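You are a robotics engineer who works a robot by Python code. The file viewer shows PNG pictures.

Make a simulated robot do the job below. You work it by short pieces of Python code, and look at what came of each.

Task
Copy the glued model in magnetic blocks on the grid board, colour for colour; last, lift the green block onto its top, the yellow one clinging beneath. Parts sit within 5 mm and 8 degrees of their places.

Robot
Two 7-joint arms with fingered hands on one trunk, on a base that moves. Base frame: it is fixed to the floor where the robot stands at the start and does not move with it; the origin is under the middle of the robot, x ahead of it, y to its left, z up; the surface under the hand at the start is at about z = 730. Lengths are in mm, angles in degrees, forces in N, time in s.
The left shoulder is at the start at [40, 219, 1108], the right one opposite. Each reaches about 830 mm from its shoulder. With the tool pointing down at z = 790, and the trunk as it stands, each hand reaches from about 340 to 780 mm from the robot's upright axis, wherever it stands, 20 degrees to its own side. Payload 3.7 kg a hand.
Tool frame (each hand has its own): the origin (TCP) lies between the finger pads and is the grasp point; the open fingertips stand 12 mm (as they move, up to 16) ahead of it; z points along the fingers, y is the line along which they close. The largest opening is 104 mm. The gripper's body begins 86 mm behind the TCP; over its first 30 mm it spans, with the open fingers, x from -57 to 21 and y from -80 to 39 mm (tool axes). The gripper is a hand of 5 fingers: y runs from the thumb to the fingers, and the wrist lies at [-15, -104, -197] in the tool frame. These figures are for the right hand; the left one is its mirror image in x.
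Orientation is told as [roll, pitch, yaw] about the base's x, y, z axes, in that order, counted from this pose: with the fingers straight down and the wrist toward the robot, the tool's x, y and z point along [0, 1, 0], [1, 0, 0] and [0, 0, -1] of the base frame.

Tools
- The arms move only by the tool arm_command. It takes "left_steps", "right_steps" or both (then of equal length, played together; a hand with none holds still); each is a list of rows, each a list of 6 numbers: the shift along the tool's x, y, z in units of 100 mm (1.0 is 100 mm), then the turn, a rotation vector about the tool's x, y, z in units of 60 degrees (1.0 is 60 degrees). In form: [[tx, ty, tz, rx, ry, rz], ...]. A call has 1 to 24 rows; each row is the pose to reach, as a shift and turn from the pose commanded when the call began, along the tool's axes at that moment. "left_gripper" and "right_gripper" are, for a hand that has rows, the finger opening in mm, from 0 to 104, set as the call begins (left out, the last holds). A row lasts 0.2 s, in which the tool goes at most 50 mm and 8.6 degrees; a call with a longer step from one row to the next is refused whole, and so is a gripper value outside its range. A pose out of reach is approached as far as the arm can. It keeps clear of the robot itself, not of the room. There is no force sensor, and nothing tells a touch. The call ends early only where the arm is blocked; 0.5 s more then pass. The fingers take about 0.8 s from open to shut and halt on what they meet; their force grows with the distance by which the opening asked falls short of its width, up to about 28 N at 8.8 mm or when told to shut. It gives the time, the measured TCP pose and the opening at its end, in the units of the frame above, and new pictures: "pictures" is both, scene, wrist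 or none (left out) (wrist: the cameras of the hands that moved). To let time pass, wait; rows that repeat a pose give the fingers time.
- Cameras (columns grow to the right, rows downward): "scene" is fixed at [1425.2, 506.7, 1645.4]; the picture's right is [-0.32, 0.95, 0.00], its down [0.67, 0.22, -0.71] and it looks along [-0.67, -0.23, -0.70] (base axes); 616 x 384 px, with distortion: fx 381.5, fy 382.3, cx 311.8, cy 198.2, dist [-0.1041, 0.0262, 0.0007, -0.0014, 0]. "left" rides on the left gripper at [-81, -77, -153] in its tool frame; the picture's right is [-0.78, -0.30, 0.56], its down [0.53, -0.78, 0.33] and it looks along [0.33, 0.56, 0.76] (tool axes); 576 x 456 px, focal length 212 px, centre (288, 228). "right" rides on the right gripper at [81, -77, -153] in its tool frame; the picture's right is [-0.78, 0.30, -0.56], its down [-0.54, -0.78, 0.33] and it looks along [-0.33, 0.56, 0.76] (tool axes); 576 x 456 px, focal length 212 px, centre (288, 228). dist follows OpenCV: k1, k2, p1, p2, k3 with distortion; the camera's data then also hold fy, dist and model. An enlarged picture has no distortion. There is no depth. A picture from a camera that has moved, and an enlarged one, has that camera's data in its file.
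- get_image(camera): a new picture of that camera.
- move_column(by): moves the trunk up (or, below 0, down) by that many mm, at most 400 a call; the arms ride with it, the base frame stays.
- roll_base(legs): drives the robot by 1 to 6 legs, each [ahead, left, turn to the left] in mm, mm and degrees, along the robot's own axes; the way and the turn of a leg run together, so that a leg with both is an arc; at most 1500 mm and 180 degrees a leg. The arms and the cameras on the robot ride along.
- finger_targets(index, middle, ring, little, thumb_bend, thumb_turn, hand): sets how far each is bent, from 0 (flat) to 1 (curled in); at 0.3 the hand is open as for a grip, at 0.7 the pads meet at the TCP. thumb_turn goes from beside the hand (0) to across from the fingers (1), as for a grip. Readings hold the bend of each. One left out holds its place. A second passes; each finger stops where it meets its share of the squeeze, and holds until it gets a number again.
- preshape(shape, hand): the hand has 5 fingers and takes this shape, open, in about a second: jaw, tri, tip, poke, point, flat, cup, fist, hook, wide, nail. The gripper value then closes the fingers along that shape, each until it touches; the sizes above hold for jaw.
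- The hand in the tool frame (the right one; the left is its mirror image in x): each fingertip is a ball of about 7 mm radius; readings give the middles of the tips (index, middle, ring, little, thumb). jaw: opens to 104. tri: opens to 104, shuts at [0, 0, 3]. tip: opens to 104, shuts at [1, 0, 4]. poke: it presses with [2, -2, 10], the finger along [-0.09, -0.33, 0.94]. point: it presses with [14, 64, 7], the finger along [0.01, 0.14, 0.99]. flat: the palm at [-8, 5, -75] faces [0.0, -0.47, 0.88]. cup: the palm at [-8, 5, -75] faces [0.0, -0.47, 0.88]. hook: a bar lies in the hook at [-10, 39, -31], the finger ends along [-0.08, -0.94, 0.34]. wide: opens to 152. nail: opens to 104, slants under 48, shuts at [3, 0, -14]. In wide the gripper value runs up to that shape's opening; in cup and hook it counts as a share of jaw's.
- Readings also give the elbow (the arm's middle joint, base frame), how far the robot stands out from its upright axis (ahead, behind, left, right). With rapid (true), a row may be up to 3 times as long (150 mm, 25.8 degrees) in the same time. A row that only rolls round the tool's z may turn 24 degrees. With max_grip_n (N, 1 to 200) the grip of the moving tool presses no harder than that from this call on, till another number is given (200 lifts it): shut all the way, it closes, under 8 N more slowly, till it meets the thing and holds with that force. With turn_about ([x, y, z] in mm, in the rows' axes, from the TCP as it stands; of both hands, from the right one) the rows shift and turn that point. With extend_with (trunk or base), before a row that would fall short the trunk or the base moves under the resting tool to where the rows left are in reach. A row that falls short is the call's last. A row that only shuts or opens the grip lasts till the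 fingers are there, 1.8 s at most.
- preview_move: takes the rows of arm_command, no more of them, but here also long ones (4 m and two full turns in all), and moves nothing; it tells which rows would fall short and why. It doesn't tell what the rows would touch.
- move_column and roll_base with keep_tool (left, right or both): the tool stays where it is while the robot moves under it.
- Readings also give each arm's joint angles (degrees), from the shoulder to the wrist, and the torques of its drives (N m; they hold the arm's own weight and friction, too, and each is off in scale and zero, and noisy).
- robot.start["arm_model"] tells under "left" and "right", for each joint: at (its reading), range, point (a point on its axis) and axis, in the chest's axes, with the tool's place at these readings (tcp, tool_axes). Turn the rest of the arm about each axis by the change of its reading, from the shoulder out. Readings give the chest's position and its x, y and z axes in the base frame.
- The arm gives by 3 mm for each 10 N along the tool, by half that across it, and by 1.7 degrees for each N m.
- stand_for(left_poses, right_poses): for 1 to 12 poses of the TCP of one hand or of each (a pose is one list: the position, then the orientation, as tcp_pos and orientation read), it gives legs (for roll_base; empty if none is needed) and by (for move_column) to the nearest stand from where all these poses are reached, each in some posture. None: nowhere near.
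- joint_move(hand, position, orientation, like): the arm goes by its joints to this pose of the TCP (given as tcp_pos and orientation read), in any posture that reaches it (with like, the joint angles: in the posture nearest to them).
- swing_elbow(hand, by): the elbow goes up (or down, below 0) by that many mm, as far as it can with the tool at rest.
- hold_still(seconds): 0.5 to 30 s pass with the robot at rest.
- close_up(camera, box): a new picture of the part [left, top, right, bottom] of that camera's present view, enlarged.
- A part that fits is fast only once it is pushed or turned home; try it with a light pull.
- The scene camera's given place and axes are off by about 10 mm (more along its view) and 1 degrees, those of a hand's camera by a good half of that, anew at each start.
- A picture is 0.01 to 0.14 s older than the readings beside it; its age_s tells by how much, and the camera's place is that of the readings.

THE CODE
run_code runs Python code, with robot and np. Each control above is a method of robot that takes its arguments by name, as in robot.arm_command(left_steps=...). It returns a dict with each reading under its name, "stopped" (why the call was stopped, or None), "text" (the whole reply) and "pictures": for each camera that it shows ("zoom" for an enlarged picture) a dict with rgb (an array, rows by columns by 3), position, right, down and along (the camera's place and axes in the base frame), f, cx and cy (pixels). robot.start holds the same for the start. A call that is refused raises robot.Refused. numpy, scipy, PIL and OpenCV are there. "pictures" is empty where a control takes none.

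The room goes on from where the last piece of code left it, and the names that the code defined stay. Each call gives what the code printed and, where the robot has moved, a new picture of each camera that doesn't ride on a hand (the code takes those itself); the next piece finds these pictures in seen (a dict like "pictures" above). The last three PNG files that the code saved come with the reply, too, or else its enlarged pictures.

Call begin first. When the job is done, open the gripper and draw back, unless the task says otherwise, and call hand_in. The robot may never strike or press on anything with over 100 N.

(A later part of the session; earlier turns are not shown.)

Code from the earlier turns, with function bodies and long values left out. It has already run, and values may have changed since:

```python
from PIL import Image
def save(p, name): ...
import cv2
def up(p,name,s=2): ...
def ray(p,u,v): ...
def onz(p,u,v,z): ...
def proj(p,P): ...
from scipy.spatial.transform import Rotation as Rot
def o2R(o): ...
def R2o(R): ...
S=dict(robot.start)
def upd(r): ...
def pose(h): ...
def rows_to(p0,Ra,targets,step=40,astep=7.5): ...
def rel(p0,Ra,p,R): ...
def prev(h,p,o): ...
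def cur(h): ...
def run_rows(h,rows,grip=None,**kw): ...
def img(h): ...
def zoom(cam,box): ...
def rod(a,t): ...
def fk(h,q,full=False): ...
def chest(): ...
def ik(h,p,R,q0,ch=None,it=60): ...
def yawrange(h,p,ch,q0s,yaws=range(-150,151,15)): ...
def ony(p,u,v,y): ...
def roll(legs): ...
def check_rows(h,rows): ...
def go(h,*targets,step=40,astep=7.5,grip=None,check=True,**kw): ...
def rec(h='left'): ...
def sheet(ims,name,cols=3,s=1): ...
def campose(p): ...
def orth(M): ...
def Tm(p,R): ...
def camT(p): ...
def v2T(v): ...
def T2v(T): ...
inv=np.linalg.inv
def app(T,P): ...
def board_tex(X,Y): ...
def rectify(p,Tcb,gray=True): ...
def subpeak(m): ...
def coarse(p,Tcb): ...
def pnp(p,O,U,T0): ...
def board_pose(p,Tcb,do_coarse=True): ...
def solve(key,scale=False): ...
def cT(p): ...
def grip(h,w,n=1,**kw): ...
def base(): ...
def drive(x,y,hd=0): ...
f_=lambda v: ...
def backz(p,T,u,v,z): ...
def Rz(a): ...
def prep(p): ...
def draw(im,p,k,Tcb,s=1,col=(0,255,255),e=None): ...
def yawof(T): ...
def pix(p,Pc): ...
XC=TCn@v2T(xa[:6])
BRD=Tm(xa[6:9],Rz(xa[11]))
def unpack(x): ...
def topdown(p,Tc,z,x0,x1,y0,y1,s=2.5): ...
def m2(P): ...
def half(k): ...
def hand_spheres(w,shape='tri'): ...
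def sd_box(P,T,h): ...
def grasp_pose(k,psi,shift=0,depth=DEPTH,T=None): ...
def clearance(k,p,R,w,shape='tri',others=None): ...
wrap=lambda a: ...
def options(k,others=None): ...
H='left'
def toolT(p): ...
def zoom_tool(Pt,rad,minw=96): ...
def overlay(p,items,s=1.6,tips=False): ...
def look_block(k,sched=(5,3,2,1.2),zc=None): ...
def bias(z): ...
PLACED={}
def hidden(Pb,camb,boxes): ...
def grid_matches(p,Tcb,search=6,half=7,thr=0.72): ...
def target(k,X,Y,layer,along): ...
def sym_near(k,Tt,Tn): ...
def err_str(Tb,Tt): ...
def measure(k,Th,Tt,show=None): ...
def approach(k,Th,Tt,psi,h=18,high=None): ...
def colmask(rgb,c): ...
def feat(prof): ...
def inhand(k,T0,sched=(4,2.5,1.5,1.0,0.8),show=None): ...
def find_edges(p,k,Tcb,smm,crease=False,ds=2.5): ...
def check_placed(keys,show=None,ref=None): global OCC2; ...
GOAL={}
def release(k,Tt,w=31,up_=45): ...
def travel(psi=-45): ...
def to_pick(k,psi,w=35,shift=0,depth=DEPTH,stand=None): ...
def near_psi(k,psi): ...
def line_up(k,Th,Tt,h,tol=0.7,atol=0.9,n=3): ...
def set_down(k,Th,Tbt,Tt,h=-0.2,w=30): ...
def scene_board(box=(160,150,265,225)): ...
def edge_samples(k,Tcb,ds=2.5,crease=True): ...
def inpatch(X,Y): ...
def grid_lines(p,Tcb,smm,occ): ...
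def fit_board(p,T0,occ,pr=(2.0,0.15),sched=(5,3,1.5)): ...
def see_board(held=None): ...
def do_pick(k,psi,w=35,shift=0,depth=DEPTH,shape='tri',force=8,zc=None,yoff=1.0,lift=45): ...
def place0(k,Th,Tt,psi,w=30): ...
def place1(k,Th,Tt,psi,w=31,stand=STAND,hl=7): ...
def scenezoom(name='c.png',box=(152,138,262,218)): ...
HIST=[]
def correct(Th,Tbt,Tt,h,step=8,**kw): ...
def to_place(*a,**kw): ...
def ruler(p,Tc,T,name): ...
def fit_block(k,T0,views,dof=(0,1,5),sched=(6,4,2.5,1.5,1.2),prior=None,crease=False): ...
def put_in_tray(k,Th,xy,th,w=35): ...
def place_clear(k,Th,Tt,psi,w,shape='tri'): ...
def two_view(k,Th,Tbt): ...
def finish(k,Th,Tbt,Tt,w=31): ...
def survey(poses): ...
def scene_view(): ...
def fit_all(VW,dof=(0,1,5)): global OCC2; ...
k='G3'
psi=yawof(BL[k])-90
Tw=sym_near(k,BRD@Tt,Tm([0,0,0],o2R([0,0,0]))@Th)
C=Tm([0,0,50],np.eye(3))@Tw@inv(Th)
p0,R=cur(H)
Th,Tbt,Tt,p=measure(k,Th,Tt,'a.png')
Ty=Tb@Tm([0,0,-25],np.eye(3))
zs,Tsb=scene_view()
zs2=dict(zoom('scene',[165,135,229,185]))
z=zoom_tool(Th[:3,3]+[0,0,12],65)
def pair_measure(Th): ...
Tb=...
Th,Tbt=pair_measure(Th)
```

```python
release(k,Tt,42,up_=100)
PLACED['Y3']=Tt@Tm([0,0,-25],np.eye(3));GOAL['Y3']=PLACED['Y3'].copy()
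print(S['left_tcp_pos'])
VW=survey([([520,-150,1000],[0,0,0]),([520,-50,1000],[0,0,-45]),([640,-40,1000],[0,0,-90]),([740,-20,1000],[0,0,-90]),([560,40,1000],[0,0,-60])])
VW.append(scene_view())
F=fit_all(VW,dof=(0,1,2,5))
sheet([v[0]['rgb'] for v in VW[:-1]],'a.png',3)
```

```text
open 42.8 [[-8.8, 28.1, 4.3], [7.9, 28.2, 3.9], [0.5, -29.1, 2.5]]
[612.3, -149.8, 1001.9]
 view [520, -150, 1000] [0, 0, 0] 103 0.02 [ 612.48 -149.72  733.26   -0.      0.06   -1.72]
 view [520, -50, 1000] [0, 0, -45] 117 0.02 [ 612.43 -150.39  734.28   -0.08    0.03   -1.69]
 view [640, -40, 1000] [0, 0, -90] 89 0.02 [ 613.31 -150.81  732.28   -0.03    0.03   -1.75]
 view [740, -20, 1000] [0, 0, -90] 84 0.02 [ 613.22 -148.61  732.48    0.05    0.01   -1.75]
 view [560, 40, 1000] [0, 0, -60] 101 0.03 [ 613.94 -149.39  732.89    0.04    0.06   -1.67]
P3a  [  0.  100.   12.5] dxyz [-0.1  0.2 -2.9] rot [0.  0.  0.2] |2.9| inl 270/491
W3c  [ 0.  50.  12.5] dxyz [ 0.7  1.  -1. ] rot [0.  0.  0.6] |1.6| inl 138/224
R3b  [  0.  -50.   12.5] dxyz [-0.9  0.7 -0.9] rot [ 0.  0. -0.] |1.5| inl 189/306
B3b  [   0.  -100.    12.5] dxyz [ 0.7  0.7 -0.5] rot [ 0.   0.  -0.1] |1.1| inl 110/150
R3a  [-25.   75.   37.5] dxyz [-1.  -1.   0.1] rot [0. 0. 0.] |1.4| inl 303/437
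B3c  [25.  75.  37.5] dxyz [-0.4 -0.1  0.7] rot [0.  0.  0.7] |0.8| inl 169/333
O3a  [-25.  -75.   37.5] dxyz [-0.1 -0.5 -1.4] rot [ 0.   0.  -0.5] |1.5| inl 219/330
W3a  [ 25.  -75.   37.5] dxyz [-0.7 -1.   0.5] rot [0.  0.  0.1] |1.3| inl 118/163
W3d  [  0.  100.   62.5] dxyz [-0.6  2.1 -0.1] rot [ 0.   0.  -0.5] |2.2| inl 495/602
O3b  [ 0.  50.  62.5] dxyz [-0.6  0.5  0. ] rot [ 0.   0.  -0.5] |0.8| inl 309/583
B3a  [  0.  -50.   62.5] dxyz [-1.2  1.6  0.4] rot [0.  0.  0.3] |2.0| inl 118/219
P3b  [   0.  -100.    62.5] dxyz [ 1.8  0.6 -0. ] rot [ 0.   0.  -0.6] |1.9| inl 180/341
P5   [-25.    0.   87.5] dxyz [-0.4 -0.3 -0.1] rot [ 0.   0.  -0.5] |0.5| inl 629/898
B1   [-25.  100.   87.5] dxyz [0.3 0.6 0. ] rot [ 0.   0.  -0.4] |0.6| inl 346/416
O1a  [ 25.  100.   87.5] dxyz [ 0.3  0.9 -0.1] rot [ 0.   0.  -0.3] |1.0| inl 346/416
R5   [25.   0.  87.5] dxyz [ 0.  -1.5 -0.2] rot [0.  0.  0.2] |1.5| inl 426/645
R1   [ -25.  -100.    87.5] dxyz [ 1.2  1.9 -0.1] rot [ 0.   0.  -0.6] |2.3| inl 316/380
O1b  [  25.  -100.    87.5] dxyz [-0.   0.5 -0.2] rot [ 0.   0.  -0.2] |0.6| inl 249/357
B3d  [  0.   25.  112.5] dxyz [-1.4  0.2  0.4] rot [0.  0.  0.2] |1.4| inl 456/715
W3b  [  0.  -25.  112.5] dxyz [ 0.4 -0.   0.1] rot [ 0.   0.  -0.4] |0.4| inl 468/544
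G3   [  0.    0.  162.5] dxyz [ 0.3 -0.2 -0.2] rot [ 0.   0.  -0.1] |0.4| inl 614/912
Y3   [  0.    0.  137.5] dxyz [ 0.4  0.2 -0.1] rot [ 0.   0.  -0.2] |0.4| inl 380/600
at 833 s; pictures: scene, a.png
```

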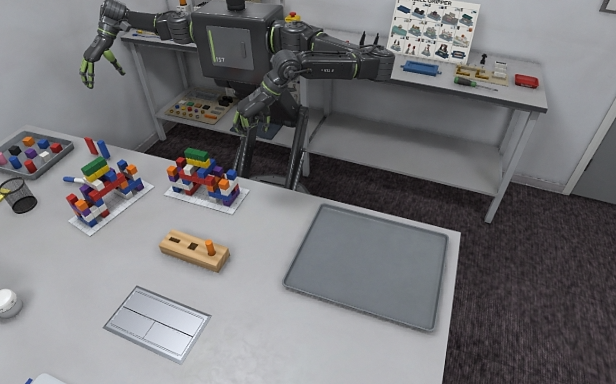

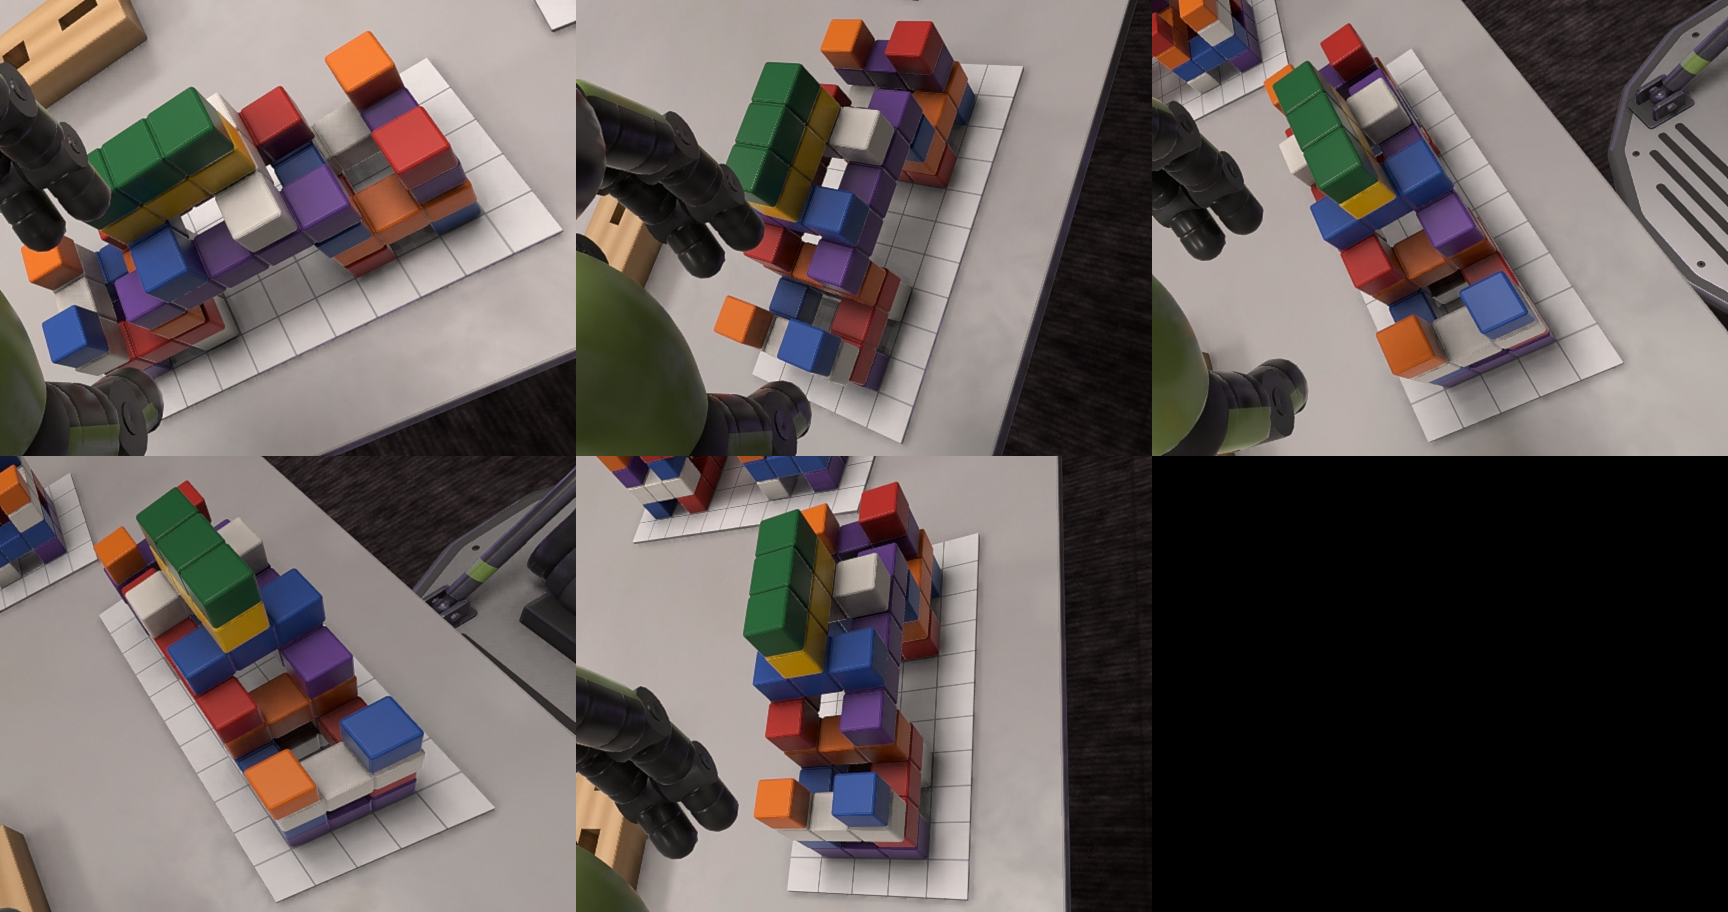

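```python
go(H,([540,150,1010],[0,0,-30]))
upd(robot.preshape(shape='jaw',hand='left'));grip(H,104,3)
print(drive(20,-100))
upd(robot.hold_still(seconds=3))
print(S['left_tcp_pos'],S['right_tcp_pos'],S['left_gripper_width'])
s1=robot.get_image(camera='scene')['pictures']['scene']
s0=robot.start['pictures']['scene']
d=np.abs(cv2.GaussianBlur(s1['rgb'],(0,0),1).astype(int)-cv2.GaussianBlur(s0['rgb'],(0,0),1).astype(int)).max(2)
sheet([s0['rgb'],s1['rgb'],np.repeat(np.clip(d*4,0,255).astype(np.uint8)[...,None],3,2)],'a.png',3)
up(zoom('scene',[60,135,260,245]),'b.png',2.2)
F2=fit_all([scene_view()])
```

```text
[ 16.  -99.5   0.8]
[374.8, 219.7, 1006.1] [346.5, -460.2, 1058.9] 96.5
P3a  [  0.  100.   12.5] dxyz [0.3 0.6 0. ] rot [0.  0.  0.5] |0.7| inl 48/112
W3c  [ 0.  50.  12.5] dxyz [1.6 1.6 0. ] rot [0.  0.  0.9] |2.3| inl 33/44
R3b  [  0.  -50.   12.5] dxyz [0.  1.5 0. ] rot [ 0.  0. -0.] |1.5| inl 59/85
B3b  [   0.  -100.    12.5] dxyz [1.3 1.5 0. ] rot [ 0.   0.  -0.5] |2.0| inl 40/42
R3a  [-25.   75.   37.5] dxyz [-0.7 -1.4  0. ] rot [0.  0.  0.7] |1.5| inl 24/32
B3c  [25.  75.  37.5] dxyz [-0.3  0.5  0. ] rot [ 0.   0.  -0.4] |0.6| inl 74/105
O3a  [-25.  -75.   37.5] dxyz [-0.6  0.4  0. ] rot [ 0.   0.  -0.5] |0.7| inl 0/0
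W3a  [ 25.  -75.   37.5] dxyz [-1.1 -1.4  0. ] rot [0.  0.  0.3] |1.8| inl 75/96
W3d  [  0.  100.   62.5] dxyz [-0.8  2.1  0. ] rot [ 0.   0.  -0.4] |2.2| inl 88/112
O3b  [ 0.  50.  62.5] dxyz [-0.7  0.4  0. ] rot [0.  0.  0.1] |0.8| inl 60/94
B3a  [  0.  -50.   62.5] dxyz [-1.8  2.1  0. ] rot [ 0.   0.  -0.8] |2.7| inl 27/32
P3b  [   0.  -100.    62.5] dxyz [1.7 0.2 0. ] rot [0.  0.  0.2] |1.7| inl 38/74
P5   [-25.    0.   87.5] dxyz [-0.7 -0.5  0. ] rot [ 0.  0. -1.] |0.9| inl 57/83
B1   [-25.  100.   87.5] dxyz [0.2 0.7 0. ] rot [ 0.   0.  -0.9] |0.7| inl 63/72
O1a  [ 25.  100.   87.5] dxyz [0.3 0.9 0. ] rot [0.  0.  0.4] |1.0| inl 70/72
R5   [25.   0.  87.5] dxyz [ 0.3 -1.3  0. ] rot [0. 0. 0.] |1.3| inl 155/187
R1   [ -25.  -100.    87.5] dxyz [1.1 2.1 0. ] rot [ 0.   0.  -0.6] |2.3| inl 68/72
O1b  [  25.  -100.    87.5] dxyz [0.  0.6 0. ] rot [0.  0.  0.6] |0.6| inl 68/72
B3d  [  0.   25.  112.5] dxyz [-1.8 -0.   0. ] rot [0.  0.  0.2] |1.8| inl 105/128
W3b  [  0.  -25.  112.5] dxyz [ 0.2 -0.1  0. ] rot [ 0.   0.  -0.3] |0.2| inl 77/80
G3   [  0.    0.  162.5] dxyz [0.5 0.  0. ] rot [ 0.  0. -0.] |0.5| inl 148/152
Y3   [  0.    0.  137.5] dxyz [0.3 0.  0. ] rot [ 0.   0.  -0.1] |0.3| inl 70/104
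at 842 s; pictures: scene, a.png, b.png
```

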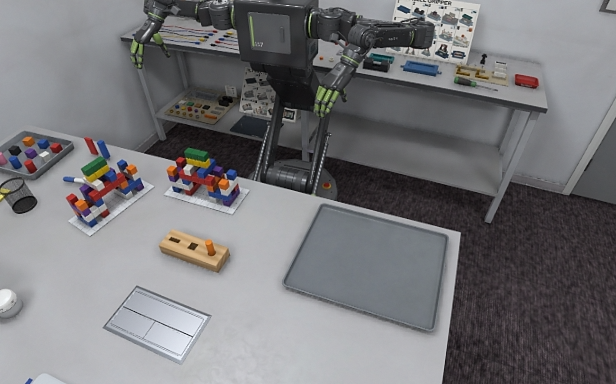

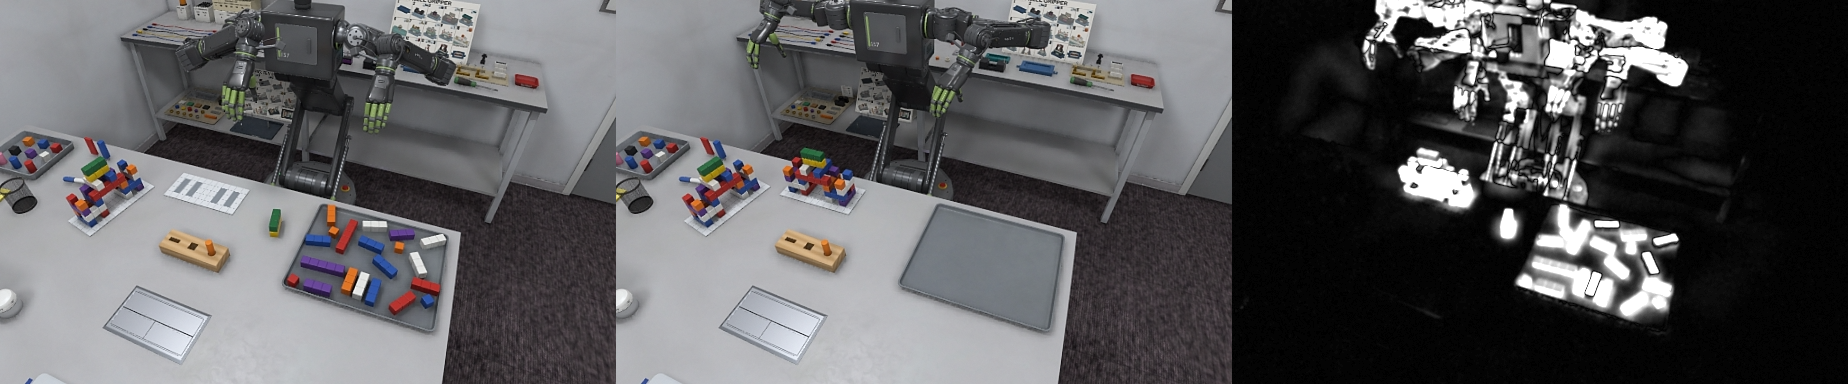

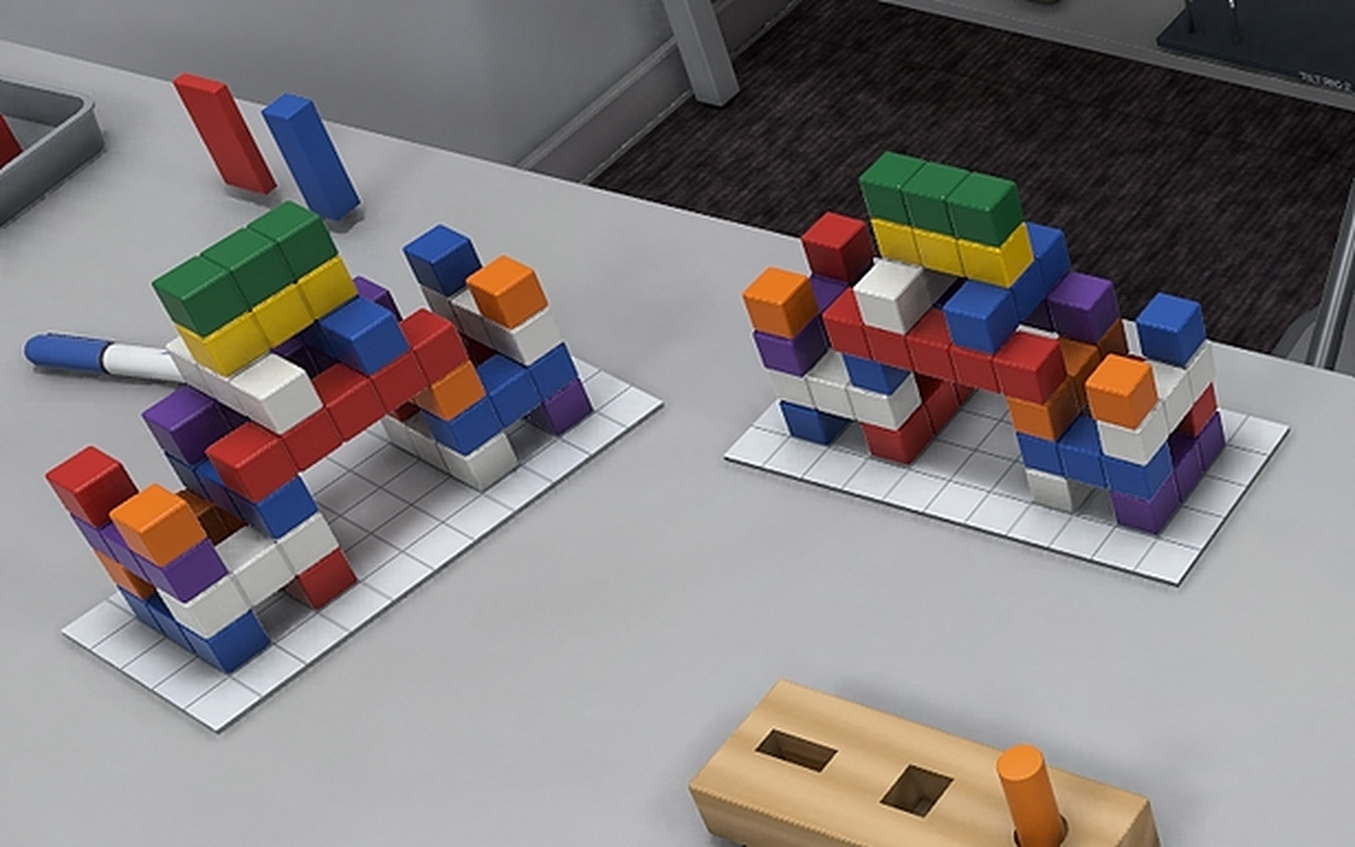

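Request:
hand_in()

```text
Handed in.
```

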